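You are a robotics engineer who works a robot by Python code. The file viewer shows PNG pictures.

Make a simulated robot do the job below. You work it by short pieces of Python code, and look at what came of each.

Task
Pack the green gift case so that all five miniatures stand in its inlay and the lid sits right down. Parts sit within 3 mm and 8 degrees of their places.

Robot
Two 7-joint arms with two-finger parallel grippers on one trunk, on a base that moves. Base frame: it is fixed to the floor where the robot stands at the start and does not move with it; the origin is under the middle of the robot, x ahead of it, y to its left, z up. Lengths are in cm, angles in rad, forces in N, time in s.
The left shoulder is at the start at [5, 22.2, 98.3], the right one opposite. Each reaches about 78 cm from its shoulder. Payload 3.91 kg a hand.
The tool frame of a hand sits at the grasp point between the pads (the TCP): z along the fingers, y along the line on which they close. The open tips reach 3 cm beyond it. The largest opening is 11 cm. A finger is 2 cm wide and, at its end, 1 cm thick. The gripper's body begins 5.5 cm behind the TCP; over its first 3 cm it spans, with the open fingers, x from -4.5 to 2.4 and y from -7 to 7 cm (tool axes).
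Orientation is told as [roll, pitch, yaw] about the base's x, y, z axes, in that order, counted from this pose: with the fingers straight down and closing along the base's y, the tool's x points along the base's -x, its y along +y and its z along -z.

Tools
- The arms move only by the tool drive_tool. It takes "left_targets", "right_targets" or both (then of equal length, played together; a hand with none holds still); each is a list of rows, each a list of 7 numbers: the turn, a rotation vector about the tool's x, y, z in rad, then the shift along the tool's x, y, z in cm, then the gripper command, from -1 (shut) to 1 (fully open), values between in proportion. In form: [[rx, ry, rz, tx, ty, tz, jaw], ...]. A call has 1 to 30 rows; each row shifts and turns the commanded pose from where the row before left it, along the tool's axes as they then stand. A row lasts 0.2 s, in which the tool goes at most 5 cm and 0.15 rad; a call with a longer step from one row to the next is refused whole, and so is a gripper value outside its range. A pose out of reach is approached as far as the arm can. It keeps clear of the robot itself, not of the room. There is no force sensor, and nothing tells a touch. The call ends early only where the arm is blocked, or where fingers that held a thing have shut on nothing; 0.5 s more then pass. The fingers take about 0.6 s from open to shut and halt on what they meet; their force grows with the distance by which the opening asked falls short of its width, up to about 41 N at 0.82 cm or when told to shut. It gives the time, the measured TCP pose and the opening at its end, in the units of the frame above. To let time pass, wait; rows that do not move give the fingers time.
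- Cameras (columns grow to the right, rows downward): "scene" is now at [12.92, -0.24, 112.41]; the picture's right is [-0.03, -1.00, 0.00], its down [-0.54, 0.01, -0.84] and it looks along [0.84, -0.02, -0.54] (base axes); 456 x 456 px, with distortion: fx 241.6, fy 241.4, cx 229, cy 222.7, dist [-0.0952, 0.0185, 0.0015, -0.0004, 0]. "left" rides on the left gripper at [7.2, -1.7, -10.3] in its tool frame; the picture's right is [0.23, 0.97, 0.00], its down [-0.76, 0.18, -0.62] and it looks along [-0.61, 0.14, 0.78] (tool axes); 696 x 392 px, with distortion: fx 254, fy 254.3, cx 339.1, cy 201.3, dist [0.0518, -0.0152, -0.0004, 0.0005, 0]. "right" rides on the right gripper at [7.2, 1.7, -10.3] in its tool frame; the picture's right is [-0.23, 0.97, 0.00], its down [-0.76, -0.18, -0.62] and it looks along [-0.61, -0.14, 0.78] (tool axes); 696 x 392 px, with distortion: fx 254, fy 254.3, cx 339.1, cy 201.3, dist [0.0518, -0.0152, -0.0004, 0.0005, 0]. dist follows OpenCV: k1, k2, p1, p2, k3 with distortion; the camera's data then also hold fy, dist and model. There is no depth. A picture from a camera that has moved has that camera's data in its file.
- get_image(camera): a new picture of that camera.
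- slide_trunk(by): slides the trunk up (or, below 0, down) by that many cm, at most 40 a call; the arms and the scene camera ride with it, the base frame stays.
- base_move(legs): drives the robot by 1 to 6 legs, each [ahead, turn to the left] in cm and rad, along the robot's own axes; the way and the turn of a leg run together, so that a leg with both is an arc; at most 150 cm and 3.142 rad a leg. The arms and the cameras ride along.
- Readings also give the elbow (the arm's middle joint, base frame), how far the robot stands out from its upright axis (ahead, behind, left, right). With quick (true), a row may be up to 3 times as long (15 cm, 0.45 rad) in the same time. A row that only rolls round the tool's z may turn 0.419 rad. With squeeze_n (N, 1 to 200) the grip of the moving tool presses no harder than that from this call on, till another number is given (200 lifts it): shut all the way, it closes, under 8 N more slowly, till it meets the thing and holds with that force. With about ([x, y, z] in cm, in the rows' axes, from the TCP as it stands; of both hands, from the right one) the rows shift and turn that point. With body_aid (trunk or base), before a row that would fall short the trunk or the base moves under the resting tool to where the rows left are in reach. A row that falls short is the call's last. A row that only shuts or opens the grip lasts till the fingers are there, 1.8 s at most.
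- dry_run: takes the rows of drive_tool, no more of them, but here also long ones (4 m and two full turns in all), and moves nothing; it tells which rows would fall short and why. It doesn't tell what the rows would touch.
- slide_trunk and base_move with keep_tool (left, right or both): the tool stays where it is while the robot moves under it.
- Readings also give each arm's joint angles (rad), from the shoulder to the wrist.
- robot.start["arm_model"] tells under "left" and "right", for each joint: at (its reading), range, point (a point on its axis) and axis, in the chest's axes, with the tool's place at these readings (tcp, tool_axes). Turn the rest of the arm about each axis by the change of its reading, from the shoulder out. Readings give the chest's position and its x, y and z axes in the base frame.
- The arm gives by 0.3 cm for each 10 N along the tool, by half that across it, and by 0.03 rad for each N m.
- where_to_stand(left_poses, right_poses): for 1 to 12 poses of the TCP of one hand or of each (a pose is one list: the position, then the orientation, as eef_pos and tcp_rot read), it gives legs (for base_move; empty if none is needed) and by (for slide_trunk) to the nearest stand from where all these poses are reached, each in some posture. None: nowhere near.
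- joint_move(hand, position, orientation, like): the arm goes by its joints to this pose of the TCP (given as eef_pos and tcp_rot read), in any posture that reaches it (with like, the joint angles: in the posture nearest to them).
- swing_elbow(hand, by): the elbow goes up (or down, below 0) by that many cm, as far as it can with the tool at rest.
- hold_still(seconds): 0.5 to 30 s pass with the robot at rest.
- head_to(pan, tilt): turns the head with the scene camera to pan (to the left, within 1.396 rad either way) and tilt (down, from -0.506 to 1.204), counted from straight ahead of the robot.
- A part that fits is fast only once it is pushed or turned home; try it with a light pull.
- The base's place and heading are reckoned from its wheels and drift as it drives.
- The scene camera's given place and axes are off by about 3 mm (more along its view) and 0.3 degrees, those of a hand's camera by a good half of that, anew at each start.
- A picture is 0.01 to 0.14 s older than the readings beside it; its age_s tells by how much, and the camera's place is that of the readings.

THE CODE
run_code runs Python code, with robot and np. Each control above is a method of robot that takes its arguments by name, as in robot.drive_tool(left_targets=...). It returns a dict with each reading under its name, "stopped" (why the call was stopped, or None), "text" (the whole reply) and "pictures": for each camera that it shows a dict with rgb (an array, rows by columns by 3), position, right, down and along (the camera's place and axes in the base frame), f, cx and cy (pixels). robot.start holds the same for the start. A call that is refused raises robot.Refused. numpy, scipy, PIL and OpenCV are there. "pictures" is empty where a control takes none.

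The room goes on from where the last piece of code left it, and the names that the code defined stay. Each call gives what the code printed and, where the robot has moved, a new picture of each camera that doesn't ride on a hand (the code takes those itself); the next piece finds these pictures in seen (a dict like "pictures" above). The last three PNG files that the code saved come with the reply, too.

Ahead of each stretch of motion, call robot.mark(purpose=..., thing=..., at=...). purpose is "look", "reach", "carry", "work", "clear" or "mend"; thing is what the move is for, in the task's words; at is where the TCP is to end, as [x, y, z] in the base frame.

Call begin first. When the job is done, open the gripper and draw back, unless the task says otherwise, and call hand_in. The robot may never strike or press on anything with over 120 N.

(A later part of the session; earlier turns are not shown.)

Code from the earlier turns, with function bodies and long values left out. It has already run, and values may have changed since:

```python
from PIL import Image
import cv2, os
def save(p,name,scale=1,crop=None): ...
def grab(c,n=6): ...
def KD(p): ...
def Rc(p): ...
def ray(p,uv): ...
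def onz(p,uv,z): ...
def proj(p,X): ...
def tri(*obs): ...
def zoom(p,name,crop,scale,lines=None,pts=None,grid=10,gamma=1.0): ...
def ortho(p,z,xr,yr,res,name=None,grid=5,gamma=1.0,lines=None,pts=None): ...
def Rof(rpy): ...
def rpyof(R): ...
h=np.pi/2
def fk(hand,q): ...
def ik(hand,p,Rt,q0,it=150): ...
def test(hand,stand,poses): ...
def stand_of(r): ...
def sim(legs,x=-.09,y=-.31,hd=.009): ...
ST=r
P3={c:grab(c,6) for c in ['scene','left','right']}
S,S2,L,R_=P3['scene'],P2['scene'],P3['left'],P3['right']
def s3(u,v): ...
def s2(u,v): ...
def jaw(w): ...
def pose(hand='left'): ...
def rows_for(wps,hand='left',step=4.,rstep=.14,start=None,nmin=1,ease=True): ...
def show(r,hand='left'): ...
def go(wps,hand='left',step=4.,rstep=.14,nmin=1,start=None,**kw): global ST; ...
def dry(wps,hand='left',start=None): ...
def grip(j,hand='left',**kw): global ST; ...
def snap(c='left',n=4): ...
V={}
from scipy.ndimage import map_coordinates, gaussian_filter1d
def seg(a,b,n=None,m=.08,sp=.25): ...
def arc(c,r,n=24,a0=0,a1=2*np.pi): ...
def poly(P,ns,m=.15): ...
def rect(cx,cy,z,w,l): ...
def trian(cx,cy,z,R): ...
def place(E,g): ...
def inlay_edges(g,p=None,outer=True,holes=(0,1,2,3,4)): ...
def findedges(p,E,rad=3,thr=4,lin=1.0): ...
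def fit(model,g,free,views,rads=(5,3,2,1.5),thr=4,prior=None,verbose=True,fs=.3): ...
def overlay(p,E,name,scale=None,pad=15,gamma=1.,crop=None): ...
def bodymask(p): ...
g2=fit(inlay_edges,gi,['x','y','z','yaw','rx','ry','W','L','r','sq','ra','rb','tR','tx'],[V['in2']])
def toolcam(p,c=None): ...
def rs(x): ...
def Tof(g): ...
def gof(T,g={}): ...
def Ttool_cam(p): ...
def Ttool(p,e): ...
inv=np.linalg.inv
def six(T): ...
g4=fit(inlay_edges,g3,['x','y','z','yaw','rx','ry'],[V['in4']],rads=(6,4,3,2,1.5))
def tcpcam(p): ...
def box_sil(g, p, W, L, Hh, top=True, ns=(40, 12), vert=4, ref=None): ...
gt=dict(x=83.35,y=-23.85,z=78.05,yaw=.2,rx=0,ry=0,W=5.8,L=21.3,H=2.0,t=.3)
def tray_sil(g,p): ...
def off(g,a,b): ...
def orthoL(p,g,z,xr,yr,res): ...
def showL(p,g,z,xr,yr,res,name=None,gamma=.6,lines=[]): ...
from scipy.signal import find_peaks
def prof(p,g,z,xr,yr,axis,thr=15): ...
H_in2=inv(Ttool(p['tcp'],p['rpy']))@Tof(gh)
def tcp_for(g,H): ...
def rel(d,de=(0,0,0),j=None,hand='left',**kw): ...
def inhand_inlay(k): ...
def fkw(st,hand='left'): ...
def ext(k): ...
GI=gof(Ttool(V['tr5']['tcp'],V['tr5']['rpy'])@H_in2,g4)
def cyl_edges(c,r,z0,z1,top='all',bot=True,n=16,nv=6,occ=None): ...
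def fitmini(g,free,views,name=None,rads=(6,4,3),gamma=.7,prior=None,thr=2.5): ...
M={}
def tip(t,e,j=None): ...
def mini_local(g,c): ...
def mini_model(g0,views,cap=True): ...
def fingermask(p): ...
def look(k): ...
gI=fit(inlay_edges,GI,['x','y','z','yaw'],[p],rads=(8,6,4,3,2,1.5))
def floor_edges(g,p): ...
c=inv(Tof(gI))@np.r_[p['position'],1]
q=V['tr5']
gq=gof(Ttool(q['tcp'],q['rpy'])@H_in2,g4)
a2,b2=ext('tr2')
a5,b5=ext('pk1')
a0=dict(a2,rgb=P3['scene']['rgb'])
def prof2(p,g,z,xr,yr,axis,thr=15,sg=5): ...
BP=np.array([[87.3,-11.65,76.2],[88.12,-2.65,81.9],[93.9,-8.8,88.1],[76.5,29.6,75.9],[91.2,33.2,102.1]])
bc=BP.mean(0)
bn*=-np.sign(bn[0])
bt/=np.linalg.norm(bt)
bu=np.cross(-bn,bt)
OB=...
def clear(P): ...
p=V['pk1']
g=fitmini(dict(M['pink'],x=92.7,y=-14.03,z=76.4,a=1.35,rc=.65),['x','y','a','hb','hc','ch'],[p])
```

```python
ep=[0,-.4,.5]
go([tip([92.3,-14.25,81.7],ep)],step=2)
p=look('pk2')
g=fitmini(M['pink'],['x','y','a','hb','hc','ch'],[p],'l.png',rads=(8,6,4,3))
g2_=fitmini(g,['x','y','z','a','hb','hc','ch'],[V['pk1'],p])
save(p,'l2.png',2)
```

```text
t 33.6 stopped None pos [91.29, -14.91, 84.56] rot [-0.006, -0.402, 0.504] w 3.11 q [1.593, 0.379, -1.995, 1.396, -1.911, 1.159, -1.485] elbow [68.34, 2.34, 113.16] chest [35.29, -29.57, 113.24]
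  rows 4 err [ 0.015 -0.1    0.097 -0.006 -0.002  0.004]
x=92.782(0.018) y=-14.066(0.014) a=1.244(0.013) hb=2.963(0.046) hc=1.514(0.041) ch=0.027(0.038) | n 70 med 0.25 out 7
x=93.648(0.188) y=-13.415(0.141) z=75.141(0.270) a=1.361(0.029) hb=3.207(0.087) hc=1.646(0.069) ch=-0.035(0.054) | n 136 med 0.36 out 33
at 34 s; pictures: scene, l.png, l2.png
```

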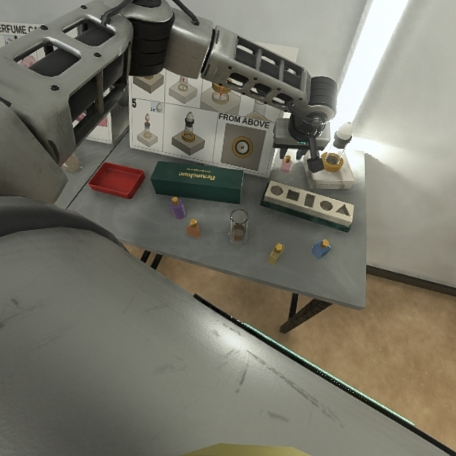

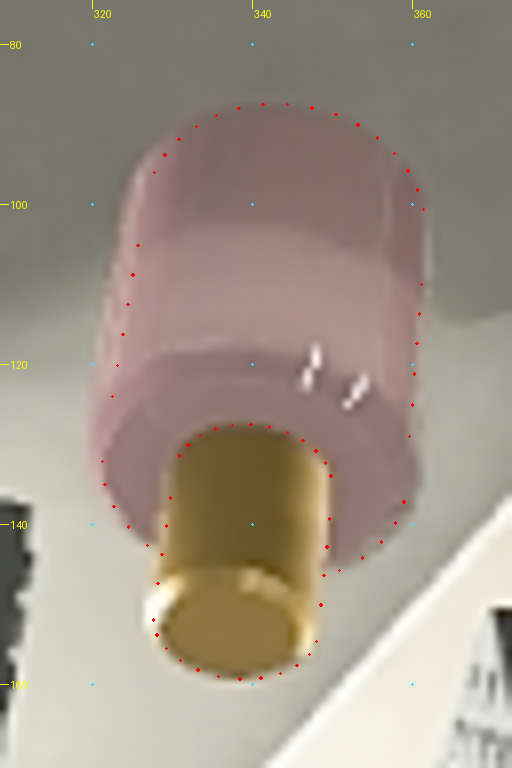

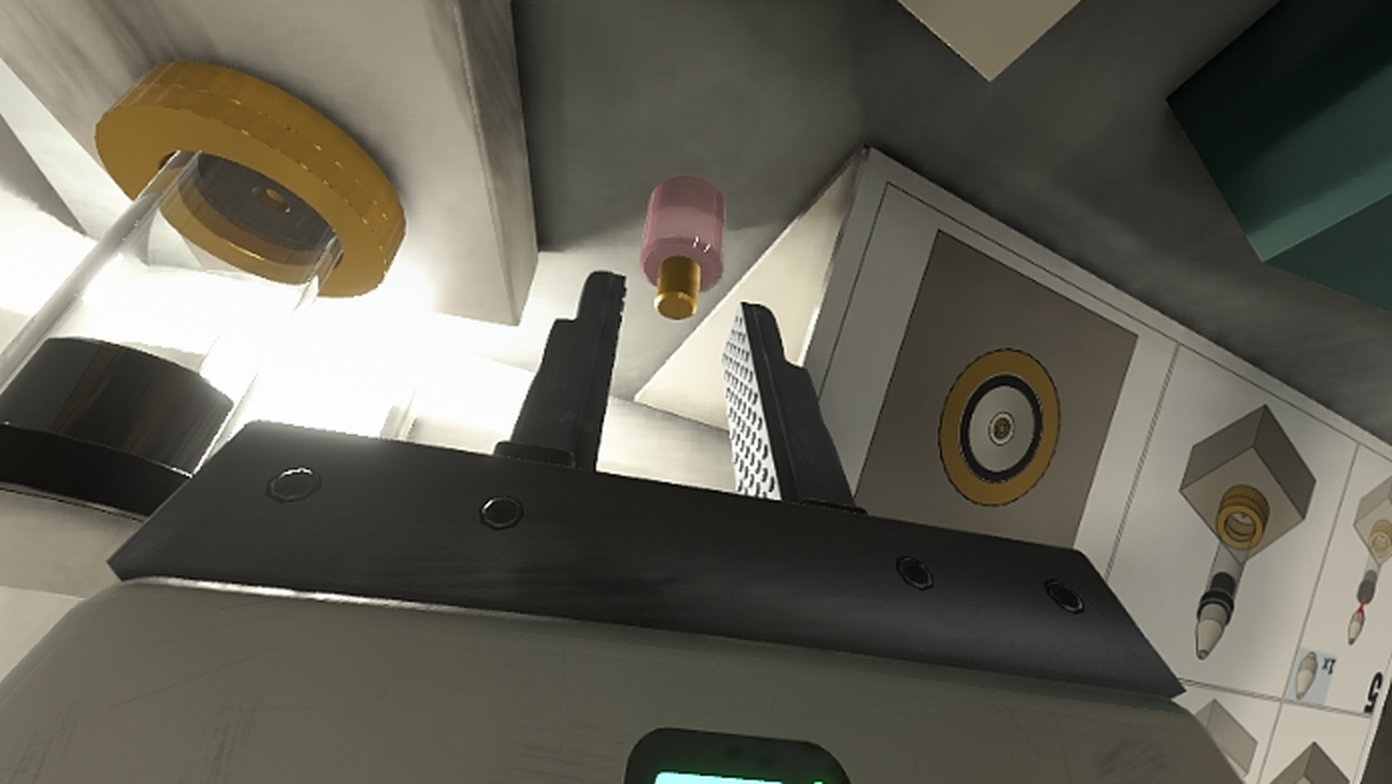

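```python
def chroma(p,wl=.15):
    a=np.asarray(p['rgb']).astype(float); s=a.mean(2,keepdims=True)
    return dict(p,rgb=128+250*(a-s)/(s+25)+wl*(s-128),orig=p['rgb'])
def fitmini(g,free,views,name=None,rads=(6,4,3),gamma=.7,prior=None,thr=2.5,cap=True,wl=.15):
    vs=[chroma(p,wl) for p in views]
    if rads: g=fit(mini_model(g,vs,cap),g,[k for k in free if k in('x','y','yaw')],vs,rads=rads,thr=thr,verbose=False)
    m=mini_model(g,vs,cap); g=fit(m,g,free,vs,rads=(3,3,2,1.5,1.5),thr=thr,prior=prior)
    if name:
        E=m(g,vs[-1]); overlay(views[-1],E[findedges(vs[-1],E,1.5,0)[2]],name,8,pad=16,gamma=gamma)
    return g
g=fitmini(M['pink'],['x','y','a','hb','rc','hc','ch'],[V['pk1']])
g=fitmini(g,['x','y','a','hb','rc','hc','ch'],[V['tr1']])
g=fitmini(g,['x','y','a','hb','rc','hc','ch'],[p],'l.png')
zoom(chroma(p),'l2.png',(305,75,375,170),8)
```

```text
x=92.718(0.016) y=-14.028(0.015) a=1.354(0.014) hb=2.647(0.042) rc=0.568(0.011) hc=1.752(0.035) ch=0.178(0.035) | n 70 med 0.17 out 3
x=93.031(0.007) y=-14.166(0.011) a=1.370(0.005) hb=2.613(0.024) rc=0.561(0.011) hc=1.860(0.038) ch=0.213(0.024) | n 54 med 0.11 out 3
x=92.915(0.017) y=-14.043(0.017) a=1.361(0.017) hb=2.668(0.048) rc=0.593(0.014) hc=1.740(0.040) ch=0.158(0.040) | n 70 med 0.22 out 6
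at 34 s; pictures: l.png, l2.png
```

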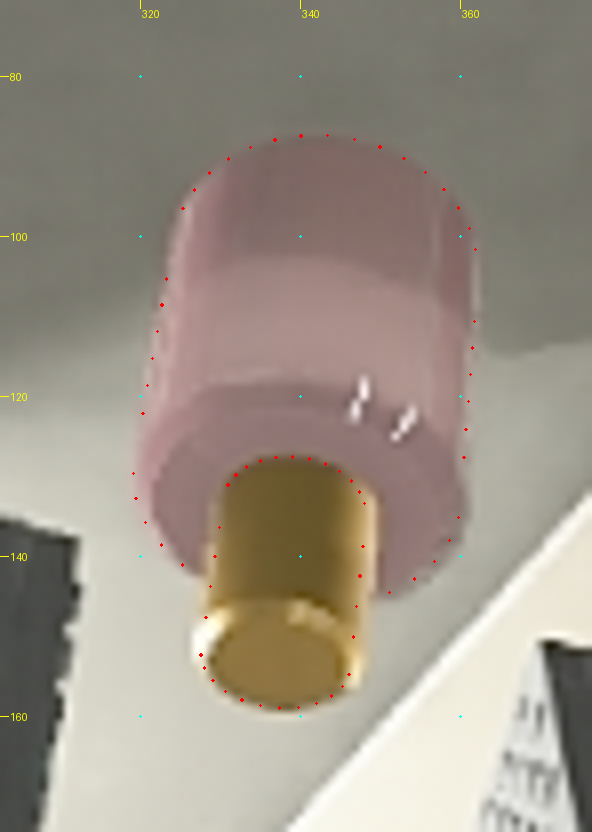

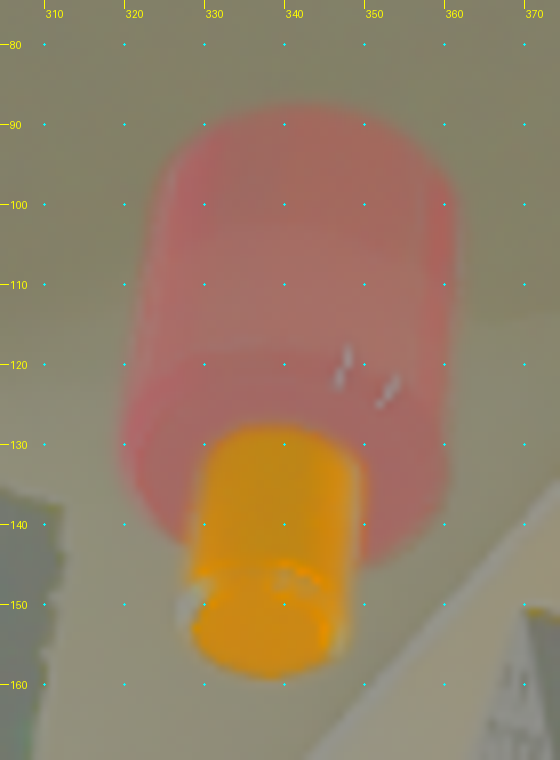

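```python
M['pink']=dict(g,rc=.62,a=1.35,hb=2.63,hc=1.72,ch=.18)
go([tip([93.05,-14.0,79.8],ep)],step=1)
p=look('pk3')
g=fitmini(M['pink'],['x','y'],[p]); M['pink']=g
def Tp(p): return Ttool(p['tcp'],p['rpy'])
def captool(g,p): return (inv(Tp(p))@Tof(g)@np.array([[0,0,g['hb']+g['ch'],1],[0,0,g['hb']+g['hc']+.08,1]]).T).T[:,:3]
c=captool(g,p); print(c)
if abs(c[1,1])<.2:
    grip(-1,squeeze_n=7.9)
    p=look('pk4')
    g=fitmini(g,['x','y'],[p],'l.png'); print(captool(g,p))
save(p,'l2.png',2)
```

```text
t 34.7 stopped None pos [91.93, -14.46, 82.67] rot [0.006, -0.4, 0.498] w 3.11 q [1.55, 0.354, -2.005, 1.325, -1.92, 1.127, -1.513] elbow [68.59, 1.74, 111.95] chest [35.3, -29.57, 113.24]
  rows 4 err [-0.095  0.1    0.107  0.006  0.    -0.002]
x=92.906(0.017) y=-13.914(0.017) | n 70 med 0.40 out 14
[[ 0.318 -0.008  3.622]
 [-0.313  0.001  2.13 ]]
t 36.3 stopped None pos [91.92, -14.47, 82.67] rot [0.006, -0.4, 0.498] w 1.25 q [1.55, 0.354, -2.005, 1.325, -1.92, 1.127, -1.511] elbow [68.59, 1.74, 111.95] chest [35.29, -29.57, 113.24]
x=92.943(0.023) y=-13.967(0.023) | n 40 med 0.40 out 11
[[ 0.299 -0.069  3.63 ]
 [-0.332 -0.06   2.138]]
at 36 s; pictures: scene, l.png, l2.png
```

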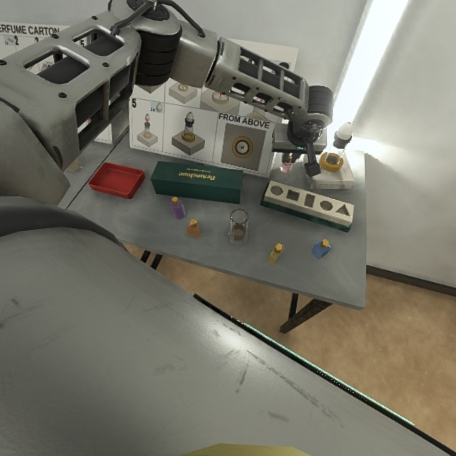

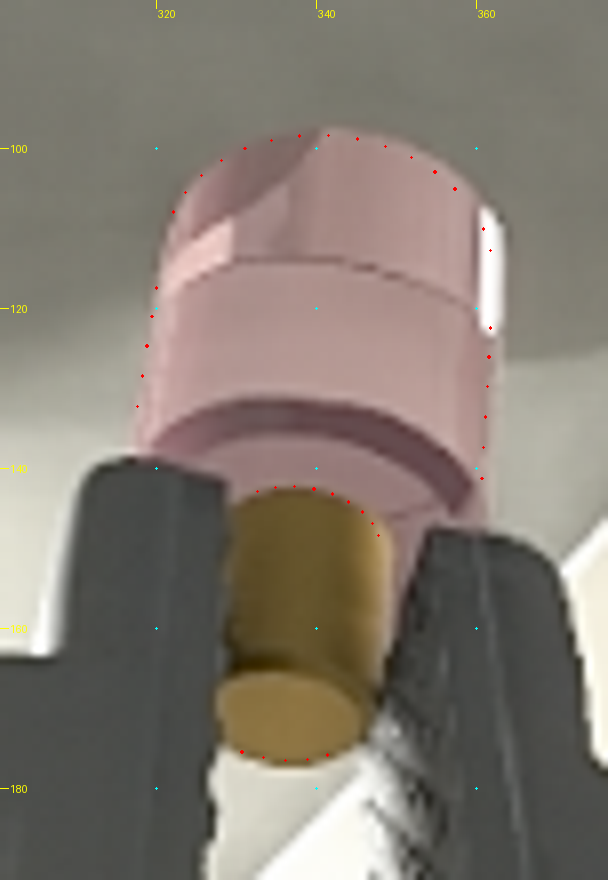

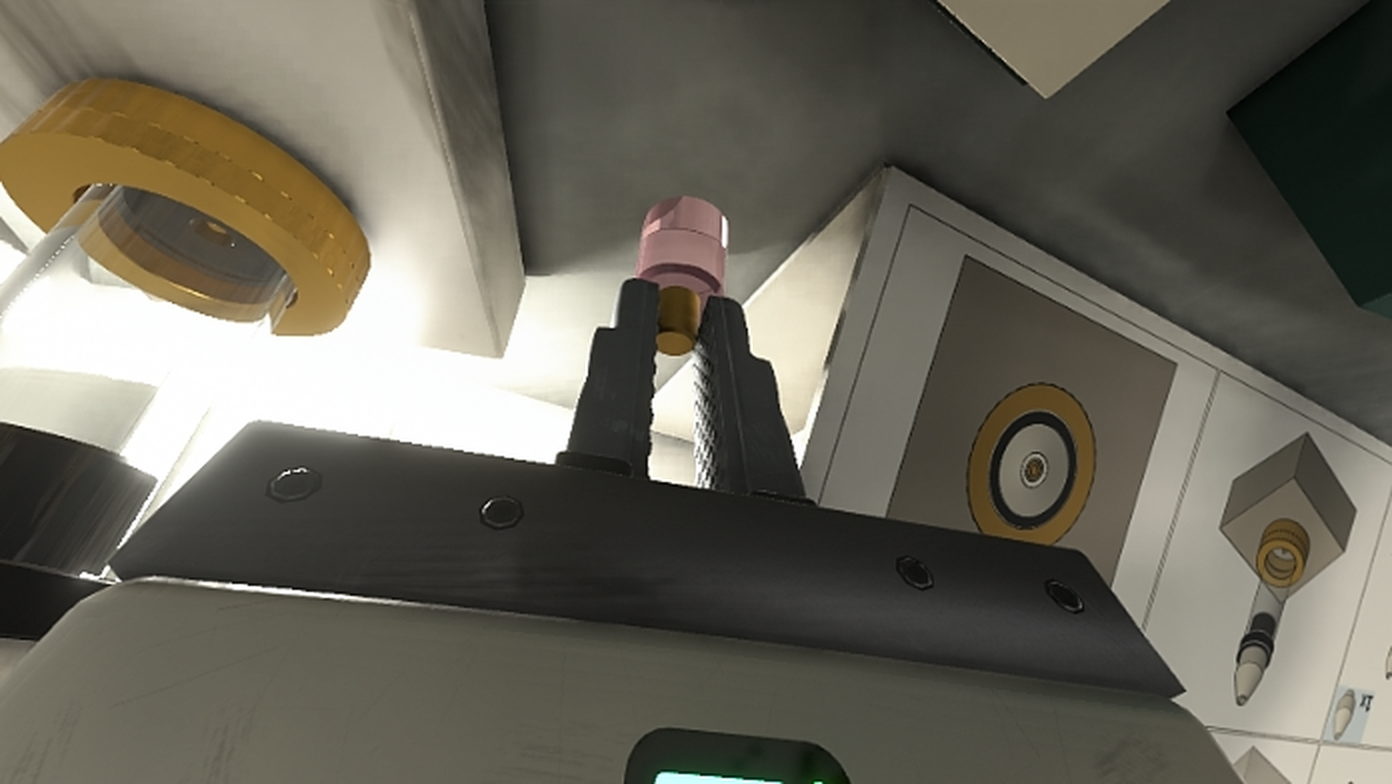

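```python
g=fitmini(dict(g,rc=.65),['x','y'],[p],wl=1,rads=None)
Hm=inv(Tp(p))@Tof(g); print(Hm)
HOLE={'pink':8,'blue':4,'yellow':0,'purple':-4,'orange':-8}
def holepose(gI,name,dz,yaw=None):
    x,y=off(gI,0,HOLE[name]); return dict(x=x,y=y,z=gI['z']+dz,yaw=gI['yaw'] if yaw is None else yaw)
tg=tcp_for(holepose(gI,'pink',.55,g['yaw']),Hm); print(tg)
robot.mark(purpose='carry',thing='pink miniature',at=list(tg[:3]-[0,0,1.5]))
p0,e0=pose()
go([list(p0+[-1.2,-.4,2.6])+list(e0),list(tg[:3]+[4.5,.8,1.0])+list(e0),tg],step=2)
p=look('pk5'); V['pk5s']=snap('scene'); V['pk5r']=snap('right')
gm=fitmini(gof(Tp(p)@Hm,g),['x','y'],[p],rads=(3,2),wl=.5)
def minimask(p,g):
    q=dict(p); m=p['mask'].copy()
    for gg in (g if isinstance(g,list) else [g]):
        if gg['shape']=='round': B=[arc((0,0,z),gg['a'],24)[:,:3] for z in(0,gg['hb'])]
        elif gg['shape']=='tri': B=[trian(0,0,z,gg['a']) for z in(0,gg['hb'])]
        else: B=[rect(0,0,z,gg['a'],gg.get('b',gg['a'])) for z in(0,gg['hb'])]
        B[0][:,2]=gg.get('sunk',0)
        C=[arc((0,0,z),.65,12)[:,:3] for z in(gg['hb'],gg['hb']+1.8)]
        mm=np.ones_like(m)
        for X in (B,C):
            X=place(np.vstack(X),gg); Yc=(X-p['position'])@Rc(p).T
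            if (np.hypot(Yc[:,0],Yc[:,1])<1.8*Yc[:,2]).all(): cv2.fillConvexPoly(mm,cv2.convexHull(np.round(proj(p,X)).astype(np.int32)),0)
        m&=cv2.erode(mm,np.ones((7,7),np.uint8))
    q['mask']=m; return q
def inlay2(g,p=None):
    z=-.09; pt=4.
    E=[poly(rect(0,0,0,g['W'],g['L']),[80,24],.03),arc((0,2*pt,z),g['r'],30),poly(rect(0,pt,z,g['sq'],g['sq']),[8]),poly(rect(0,0,z,g['ra'],g['rb']),[6,12]),arc((0,-pt,z),g['r'],30),poly(trian(0,-2*pt,z,g['tR']),[10],.15)]
    return place(np.vstack(E),g)
gq=fit(inlay2,g2,['x','y','z','yaw','rx','ry','W','L','r','sq','ra','rb','tR'],[V['in2']],rads=(2,1.5,1.5))
for k in ['W','L','r','sq','ra','rb','tR']: gI[k]=gq[k]
gI=fit(inlay2,gI,['x','y','z','yaw'],[minimask(p,gm)],rads=(6,4,3,2,1.5))
def relhole(gm,gI,name):
    d=gof(inv(Tof(gI))@Tof(gm)); d['y']-=HOLE[name]; print('rel to hole',{k:round(v,3) for k,v in d.items()}); return d
d=relhole(gm,gI,'pink')
overlay(p,np.vstack([inlay2(gI),mini_model(gm,[p])(gm,p)]),'l.png',4,crop=(130,0,450,200),gamma=.7)
zoom(V['pk5r'],'r.png',(520,0,640,90),8,gamma=.8,grid=0)
```

```text
x=92.879(0.020) y=-13.972(0.014) | n 41 med 0.41 out 15
[[-0.809 -0.44  -0.389  1.447]
 [-0.48   0.877  0.006 -0.058]
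 [ 0.339  0.191 -0.921  6.195]
 [ 0.     0.     0.     1.   ]]
[ 80.737 -16.646  86.693   0.006  -0.4     0.498]
t 38.4 stopped None pos [80.75, -16.71, 86.57] rot [0.006, -0.4, 0.498] w 1.25 q [1.67, 0.478, -2.005, 1.873, -1.997, 1.321, -1.147] elbow [67.09, 5.2, 115.19] chest [35.29, -29.57, 113.24]
  rows 8 err [ 0.013 -0.064 -0.123 -0.     0.     0.   ]
x=81.668(0.027) y=-16.179(0.042) | n 40 med 0.65 out 17
x=57.033(0.001) y=13.115(0.002) z=79.123(0.006) yaw=0.200(0.000) rx=-0.000(0.001) ry=-0.005(0.003) W=5.015(0.003) L=20.428(0.005) r=1.461(0.001) sq=2.638(0.004) ra=3.737(0.005) rb=1.949(0.004) tR=1.983(0.002) | n 307 med 0.07 out 1
x=83.272(0.004) y=-23.988(0.002) z=79.814(0.004) yaw=0.195(0.000) | n 200 med 0.11 out 1
rel to hole {'yaw': -0.195, 'ry': 0.0, 'rx': -0.0, 'x': -0.057, 'y': -0.028, 'z': 0.486}
at 38 s; pictures: scene, l.png, r.png
```

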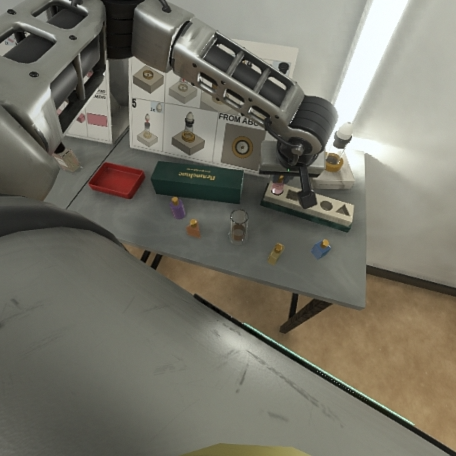

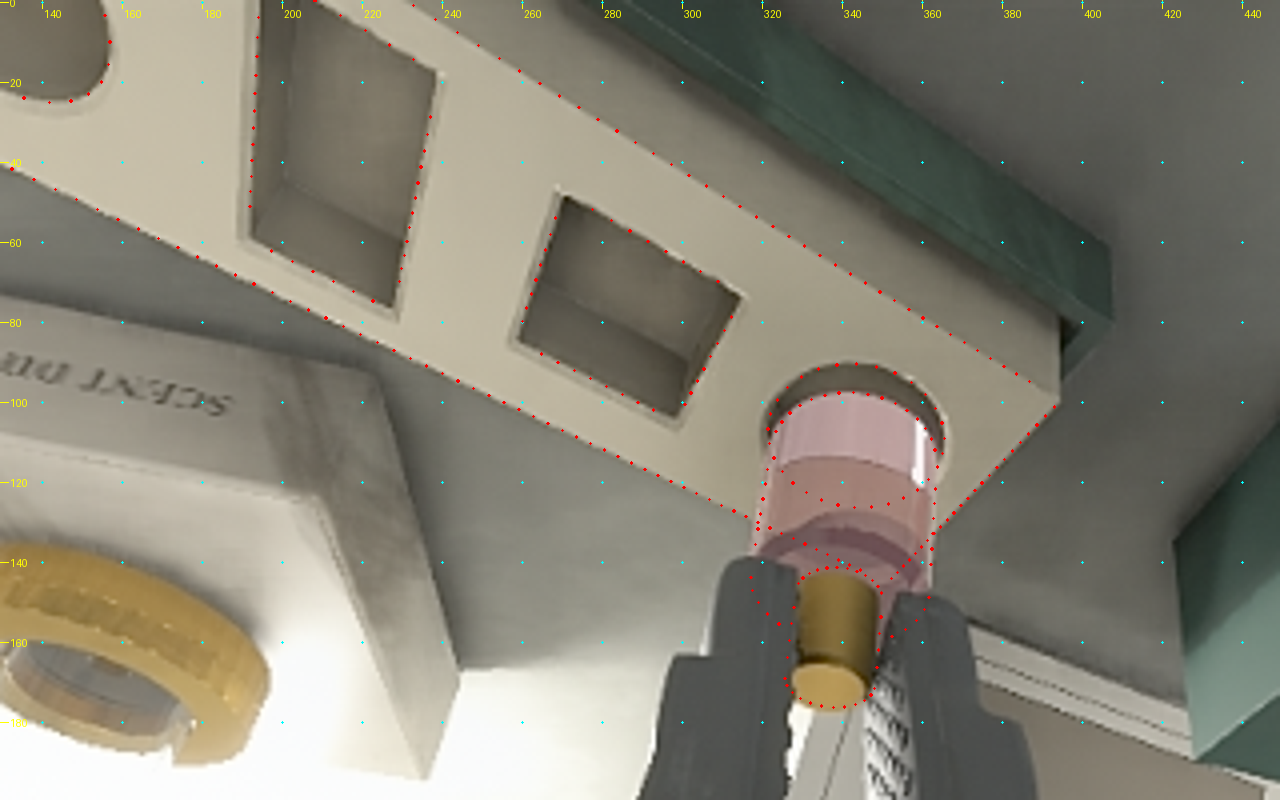

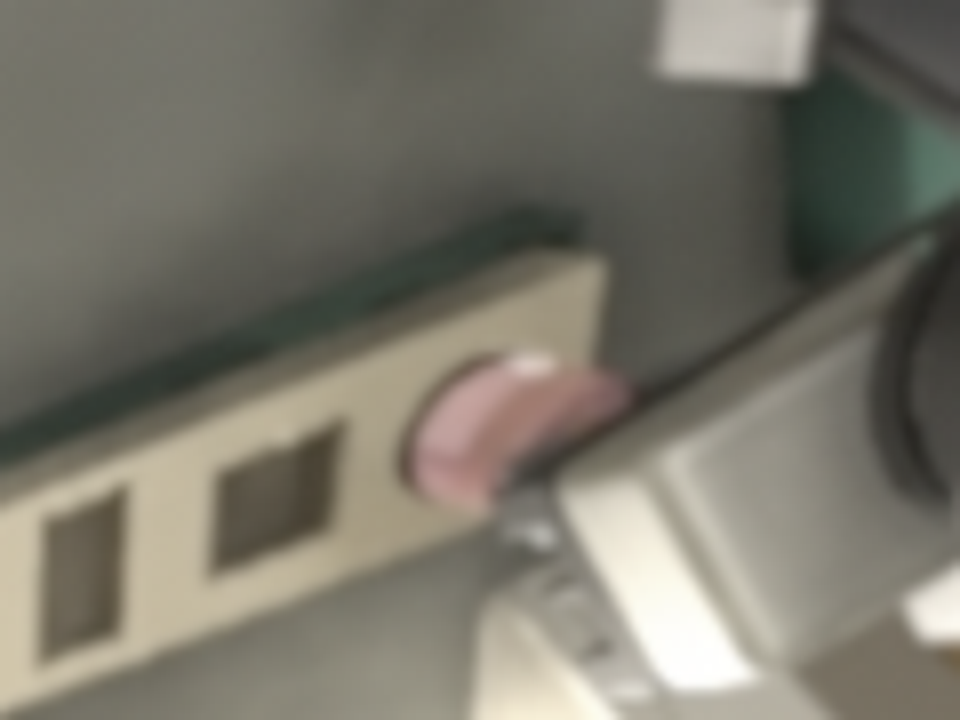

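```python
rel([.05,.03,-1.52],step=.4)
p=look('pk6')
gm=fitmini(gof(Tp(p)@Hm,g),['x','y'],[p],rads=(3,2),wl=.5)
gI=fit(inlay2,gI,['x','y','z','yaw'],[minimask(p,gm)],rads=(6,4,3,2,1.5))
d=relhole(gm,gI,'pink')
overlay(p,np.vstack([inlay2(gI),mini_model(gm,[p])(gm,p)]),'l.png',6,crop=(250,40,430,200),gamma=.7)
```

```text
t 39.7 stopped None pos [80.8, -16.65, 85.26] rot [0.004, -0.406, 0.501] w 1.25 q [1.665, 0.464, -2.037, 1.862, -2.012, 1.295, -1.127] elbow [67.15, 4.99, 115.03] chest [35.2, -29.59, 113.18]
  rows 5 err [ 0.     0.03   0.21  -0.002 -0.006  0.003]
x=82.088(0.073) y=-15.802(0.048) | n 34 med 0.79 out 16
x=83.350(0.003) y=-23.895(0.001) z=79.737(0.003) yaw=0.197(0.000) | n 201 med 0.09 out 0
rel to hole {'yaw': -0.195, 'ry': -0.006, 'rx': 0.001, 'x': 0.349, 'y': 0.183, 'z': -0.74}
at 40 s; pictures: scene, l.png
```

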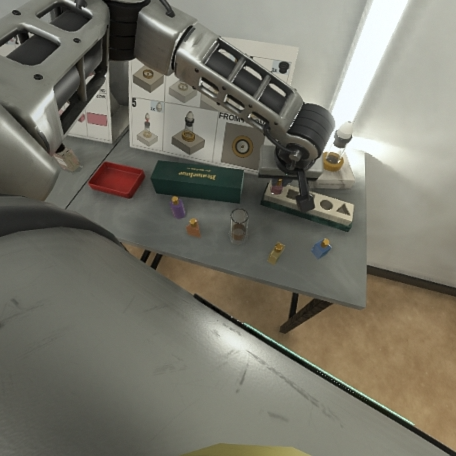

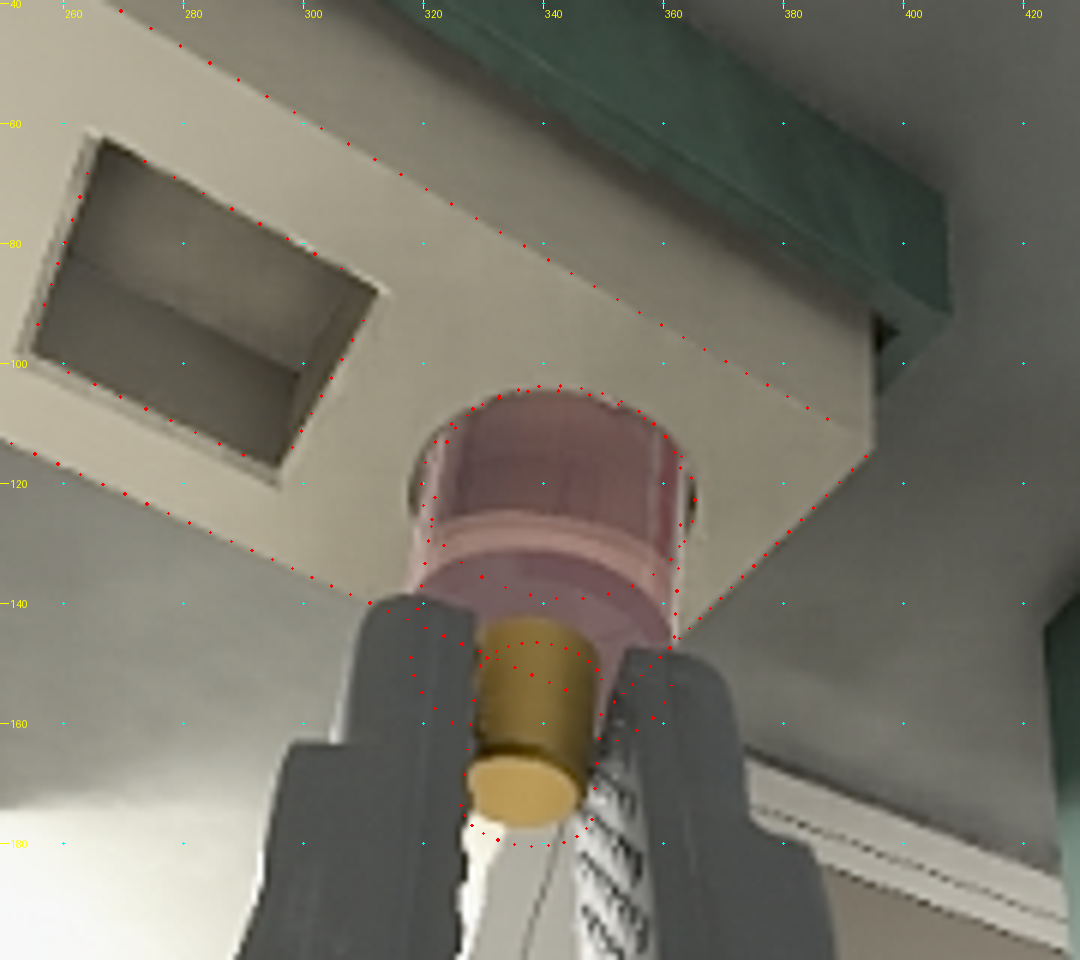

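```python
GI=dict(gI); ZL=76.25
p0,e0=pose()
robot.mark(purpose='clear',thing='pink miniature',at=list(p0+[0,0,3]))
grip(jaw(2.8))
eb=[0,0,1.08]
robot.mark(purpose='reach',thing='blue miniature',at=[74.1,-31,83])
go([list(p0+[-.4,-.3,3.2])+list(e0),[76.5,-27,89.5,0,-.1,.95],tip([74.1,-31,83],eb)],step=3)
p=look('bl1')
M['blue'].update(z=ZL,a=2.4,hb=3.35,hc=1.72,ch=.17,rc=.63)
g=fitmini(M['blue'],['x','y','yaw','a','hb','hc','ch'],[p],'l.png',rads=(8,6,4,3))
save(p,'l2.png',2)
V['bl1s']=snap('scene');zoom(V['bl1s'],'s.png',(250,160,380,280),8,gamma=.7,grid=0)
```

```text
t 40.6 stopped None pos [80.8, -16.74, 85.03] rot [0.004, -0.406, 0.501] w 2.79 q [1.658, 0.463, -2.042, 1.861, -2.021, 1.292, -1.122] elbow [66.97, 4.98, 114.65] chest [35.29, -29.59, 113.07]
t 42.7 stopped None pos [74.04, -30.87, 86.05] rot [-0.002, 0.007, 1.075] w 2.79 q [1.532, 0.19, -1.792, 1.67, -1.63, 1.34, -0.593] elbow [69.6, -3.32, 111.58] chest [35.28, -29.58, 113.08]
  rows 9 err [-0.06   0.13   0.05  -0.002  0.007 -0.005]
x=73.929(0.004) y=-31.024(0.006) yaw=1.084(0.004) a=2.395(0.010) hb=3.613(0.029) hc=1.620(0.024) ch=-0.074(0.022) | n 95 med 0.11 out 13
at 43 s; pictures: scene, l.png, l2.png, s.png
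```

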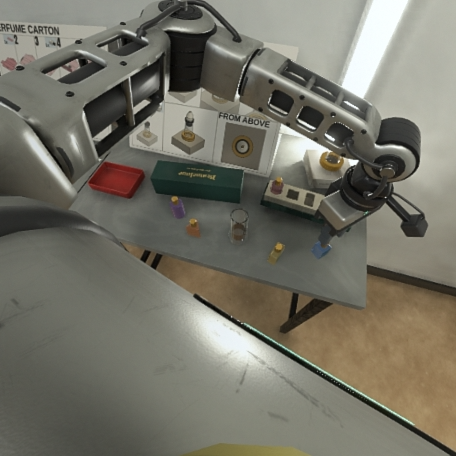

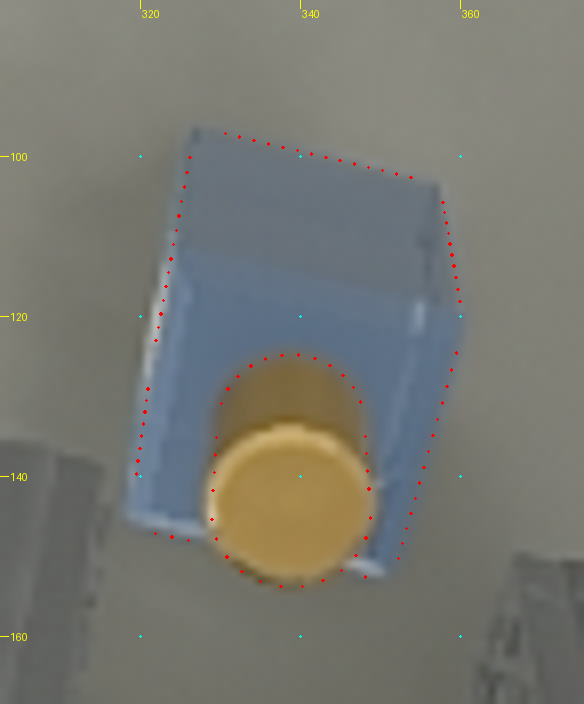

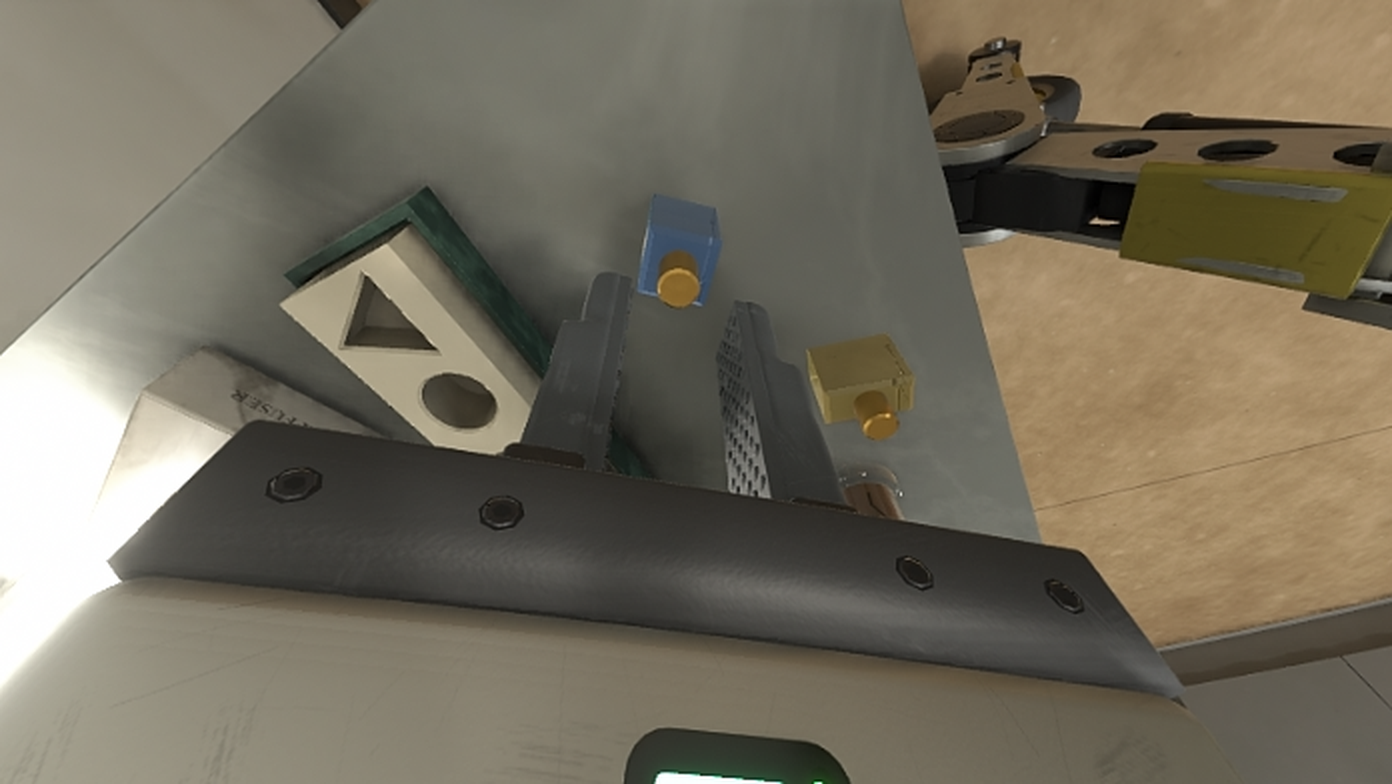

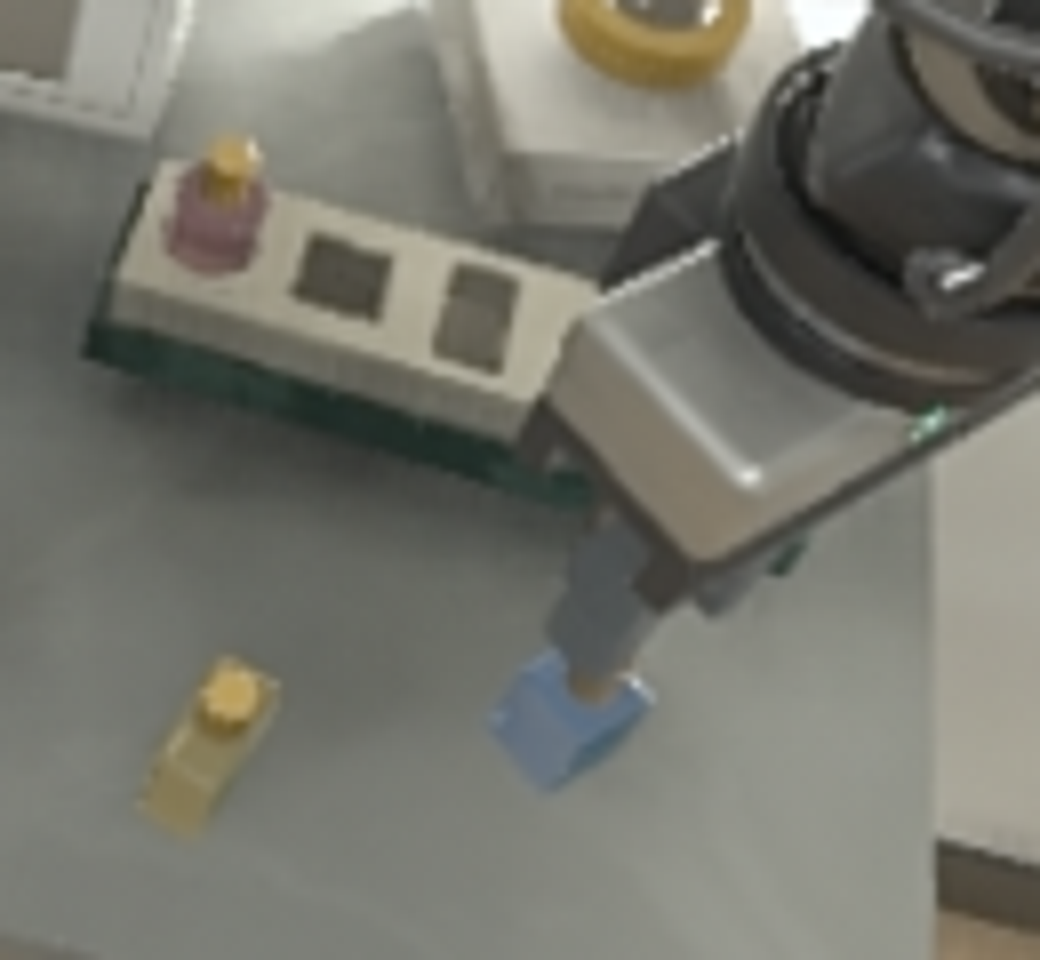

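```python
gq=fit(inlay2,GI,['x','y','z','yaw'],[p],rads=(6,4,3,2,1.5))
M['yellow'].update(x=68.1,y=-23.25,z=ZL,a=3.5,b=1.7,hb=3.1,hc=1.72,ch=.17,rc=.63)
M['yellow']=fitmini(M['yellow'],['x','y','yaw','a','b','hb'],[p],'l3.png')
M['blue']=dict(g,a=2.4,hb=3.45,ch=.13,hc=1.75)
PLACED={}
def placed(gI): return [dict(M[n],**holepose(gI,n,-d),rx=0,ry=0,sunk=d) for n,d in PLACED.items()]
PLACED['pink']=.95
def pick(name,e,key):
    g=M[name]
    go([tip([g['x'],g['y'],g['z']+g['hb']+g['ch']+.35],e)],step=1.2)
    p=look(key+'2'); g=fitmini(g,['x','y']+([] if g['shape']=='round' else ['yaw']),[p]); M[name]=g
    c=captool(g,p); print('cap in tool',c)
    if abs(c[1,1])>.25 or abs(c[1,0])>.45: return None
    grip(-1,squeeze_n=7.9)
    p=look(key+'3'); g=fitmini(g,['x','y']+([] if g['shape']=='round' else ['yaw']),[p],'l.png',rads=(4,3)); M[name]=g
    print('cap in tool',captool(g,p))
    return inv(Tp(p))@Tof(g) if 1.1<ST['left_gripper_width']<1.4 else None
def hovercheck(name,key,Hm,crop=(220,0,460,240)):
    global GI
    p=look(key); g=M[name]
    gm=fitmini(gof(Tp(p)@Hm,g),['x','y']+([] if g['shape']=='round' else ['yaw']),[p],rads=(2,))
    GI=fit(inlay2,GI,['x','y','z','yaw'],[minimask(p,[gm]+placed(GI))],rads=(6,4,3,2,1.5))
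    d0=relhole(gof(Tp(p)@Hm,g),GI,name); d=relhole(gm,GI,name)
    overlay(p,np.vstack([inlay2(GI),mini_model(gm,[p])(gm,p)]),'l2.png',5,crop=crop,gamma=.7)
    return d0,d
Hm=pick('blue',eb,'bl')
if Hm is not None:
    tg=tcp_for(holepose(GI,'blue',.6,GI['yaw']+h),Hm); print(tg)
    robot.mark(purpose='carry',thing='blue miniature',at=list(tg[:3]-[0,0,2.1]))
    p0,e0=pose()
    go([list(p0+[.3,.3,4.2])+list(e0+[0,0,.05]),list(tg[:3]+[-2.2,-3,1.5])+list(tg[3:]-[0,0,.1]),tg],step=2.5)
    d0,d=hovercheck('blue','bl4',Hm)
```

```text
x=83.389(0.011) y=-23.831(0.004) z=79.879(0.011) yaw=0.197(0.001) | n 133 med 0.11 out 1
x=67.904(0.003) y=-23.402(0.012) yaw=-0.029(0.004) a=3.626(0.005) b=1.496(0.022) hb=3.472(0.012) | n 86 med 0.09 out 6
t 44.0 stopped None pos [73.98, -30.99, 83.23] rot [0.003, -0.005, 1.081] w 2.79 q [1.494, 0.164, -1.852, 1.634, -1.669, 1.29, -0.581] elbow [69.52, -3.92, 110.22] chest [35.32, -29.45, 113.29]
  rows 4 err [ 0.051  0.034  0.05   0.003 -0.005  0.001]
x=73.960(0.005) y=-31.008(0.006) yaw=1.073(0.009) | n 85 med 0.21 out 8
cap in tool [[ 0.042 -0.001  3.4  ]
 [ 0.033  0.004  1.7  ]]
t 45.3 stopped None pos [73.97, -30.98, 83.22] rot [0.003, -0.005, 1.081] w 1.27 q [1.494, 0.164, -1.852, 1.634, -1.67, 1.29, -0.579] elbow [69.52, -3.92, 110.22] chest [35.32, -29.45, 113.28]
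x=73.957(0.004) y=-31.014(0.004) yaw=1.073(0.005) | n 50 med 0.11 out 3
cap in tool [[ 0.053 -0.014  3.39 ]
 [ 0.045 -0.009  1.69 ]]
[ 82.554 -19.938  87.307   0.003  -0.005   1.776]
t 47.5 stopped None pos [82.55, -19.83, 87.12] rot [0.005, 0.0, 1.769] w 1.26 q [1.557, 0.436, -1.785, 1.531, -1.571, 1.353, -0.291] elbow [67.36, 4.36, 112.31] chest [35.32, -29.44, 113.28]
  rows 9 err [-0.004  0.108 -0.187  0.002  0.005 -0.007]
x=82.595(0.008) y=-19.936(0.004) yaw=1.770(0.009) | n 49 med 0.16 out 13
x=83.491(0.002) y=-23.883(0.003) z=79.809(0.010) yaw=0.191(0.001) | n 130 med 0.12 out 4
rel to hole {'yaw': 1.57, 'ry': 0.005, 'rx': 0.002, 'x': -0.163, 'y': 0.087, 'z': 0.341}
rel to hole {'yaw': 1.579, 'ry': 0.005, 'rx': 0.002, 'x': -0.13, 'y': 0.046, 'z': 0.341}
at 48 s; pictures: scene, l3.png, l.png, l2.png
```

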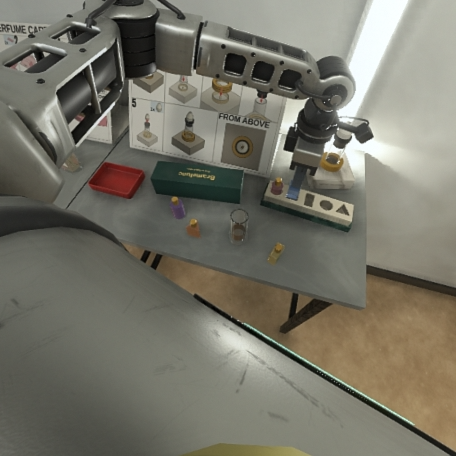

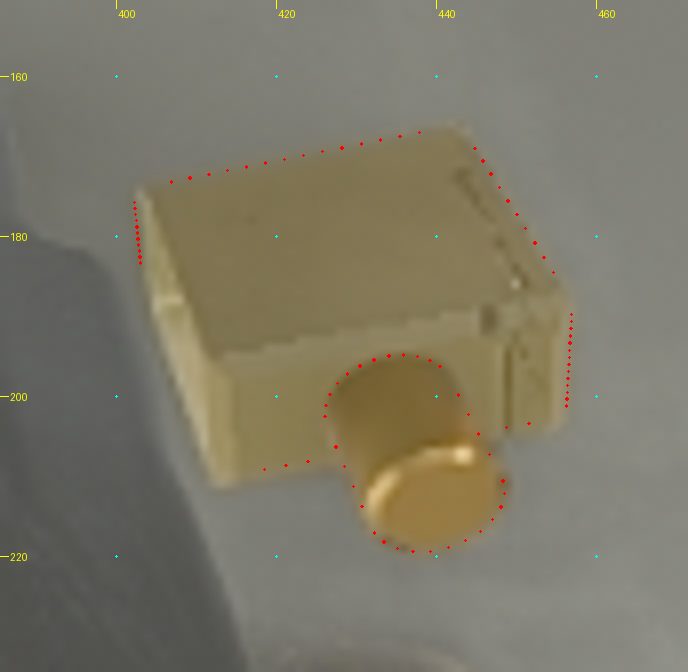

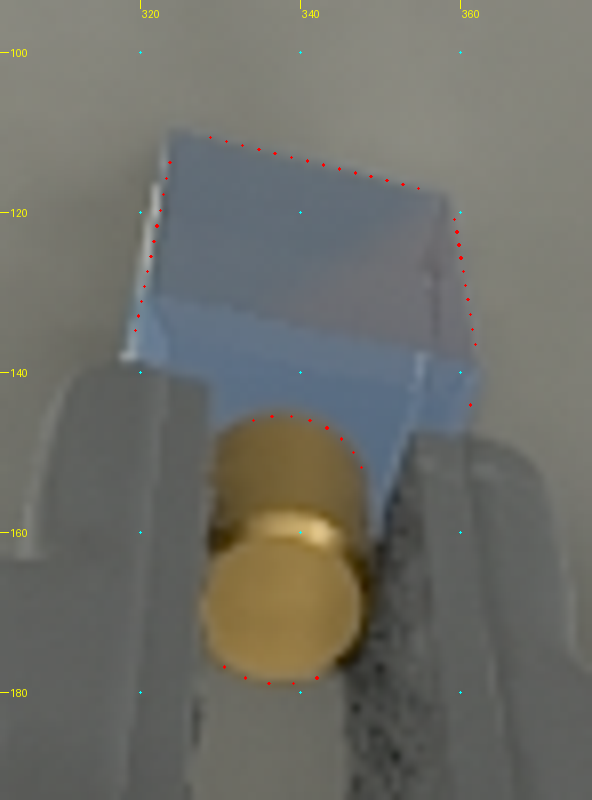

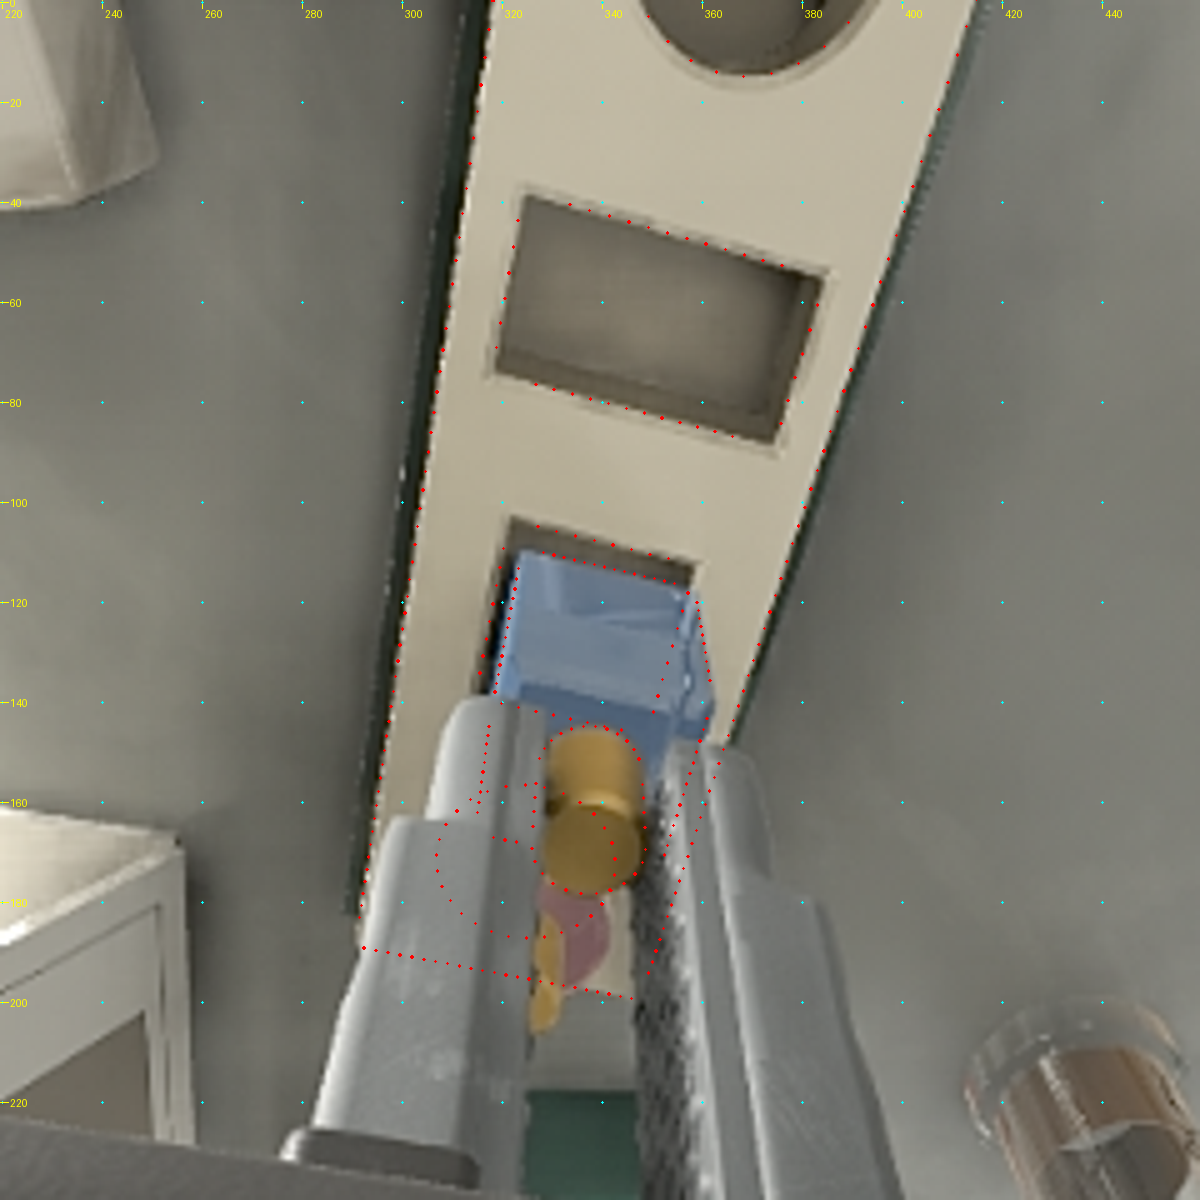

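```python
def insert(name,key,Hm,d0,d,depth,dyaw=0,extra=.1):
    global GI
    dx,dy=-(d0['x']+d['x'])/2,-(d0['y']+d['y'])/2
    w=np.array(off(GI,dx,dy))-[GI['x'],GI['y']]
    p0,e0=pose(); e1=list(e0+[0,0,dyaw])
    go([list(p0+[w[0],w[1],-min(.25,d['z']*.4)])+e1,list(p0+[w[0],w[1],-d['z']-depth-extra])+e1],step=.4)
    p=look(key); gm=gof(Tp(p)@Hm,M[name])
    GI=fit(inlay2,GI,['x','y','z','yaw'],[minimask(p,[dict(gm,sunk=depth)]+placed(GI))],rads=(6,4,3,2,1.5))
    d=relhole(gm,GI,name)
    overlay(p,np.vstack([inlay2(GI),mini_model(gm,[p])(gm,p)]),'l.png',6,crop=(260,50,420,200),gamma=.7)
    return d
d=insert('blue','bl5',Hm,d0,d,1.5)
```

```text
t 49.1 stopped None pos [82.74, -19.85, 85.38] rot [0.005, -0.001, 1.779] w 1.26 q [1.524, 0.422, -1.799, 1.503, -1.595, 1.323, -0.288] elbow [67.75, 3.74, 111.47] chest [35.31, -29.45, 113.29]
  rows 7 err [ 0.034  0.017  0.201  0.    -0.001  0.01 ]
x=83.512(0.002) y=-23.793(0.002) z=79.938(0.007) yaw=0.194(0.000) | n 115 med 0.10 out 0
rel to hole {'yaw': 1.578, 'ry': 0.004, 'rx': 0.002, 'x': -0.008, 'y': -0.046, 'z': -1.527}
at 49 s; pictures: scene, l.png
```

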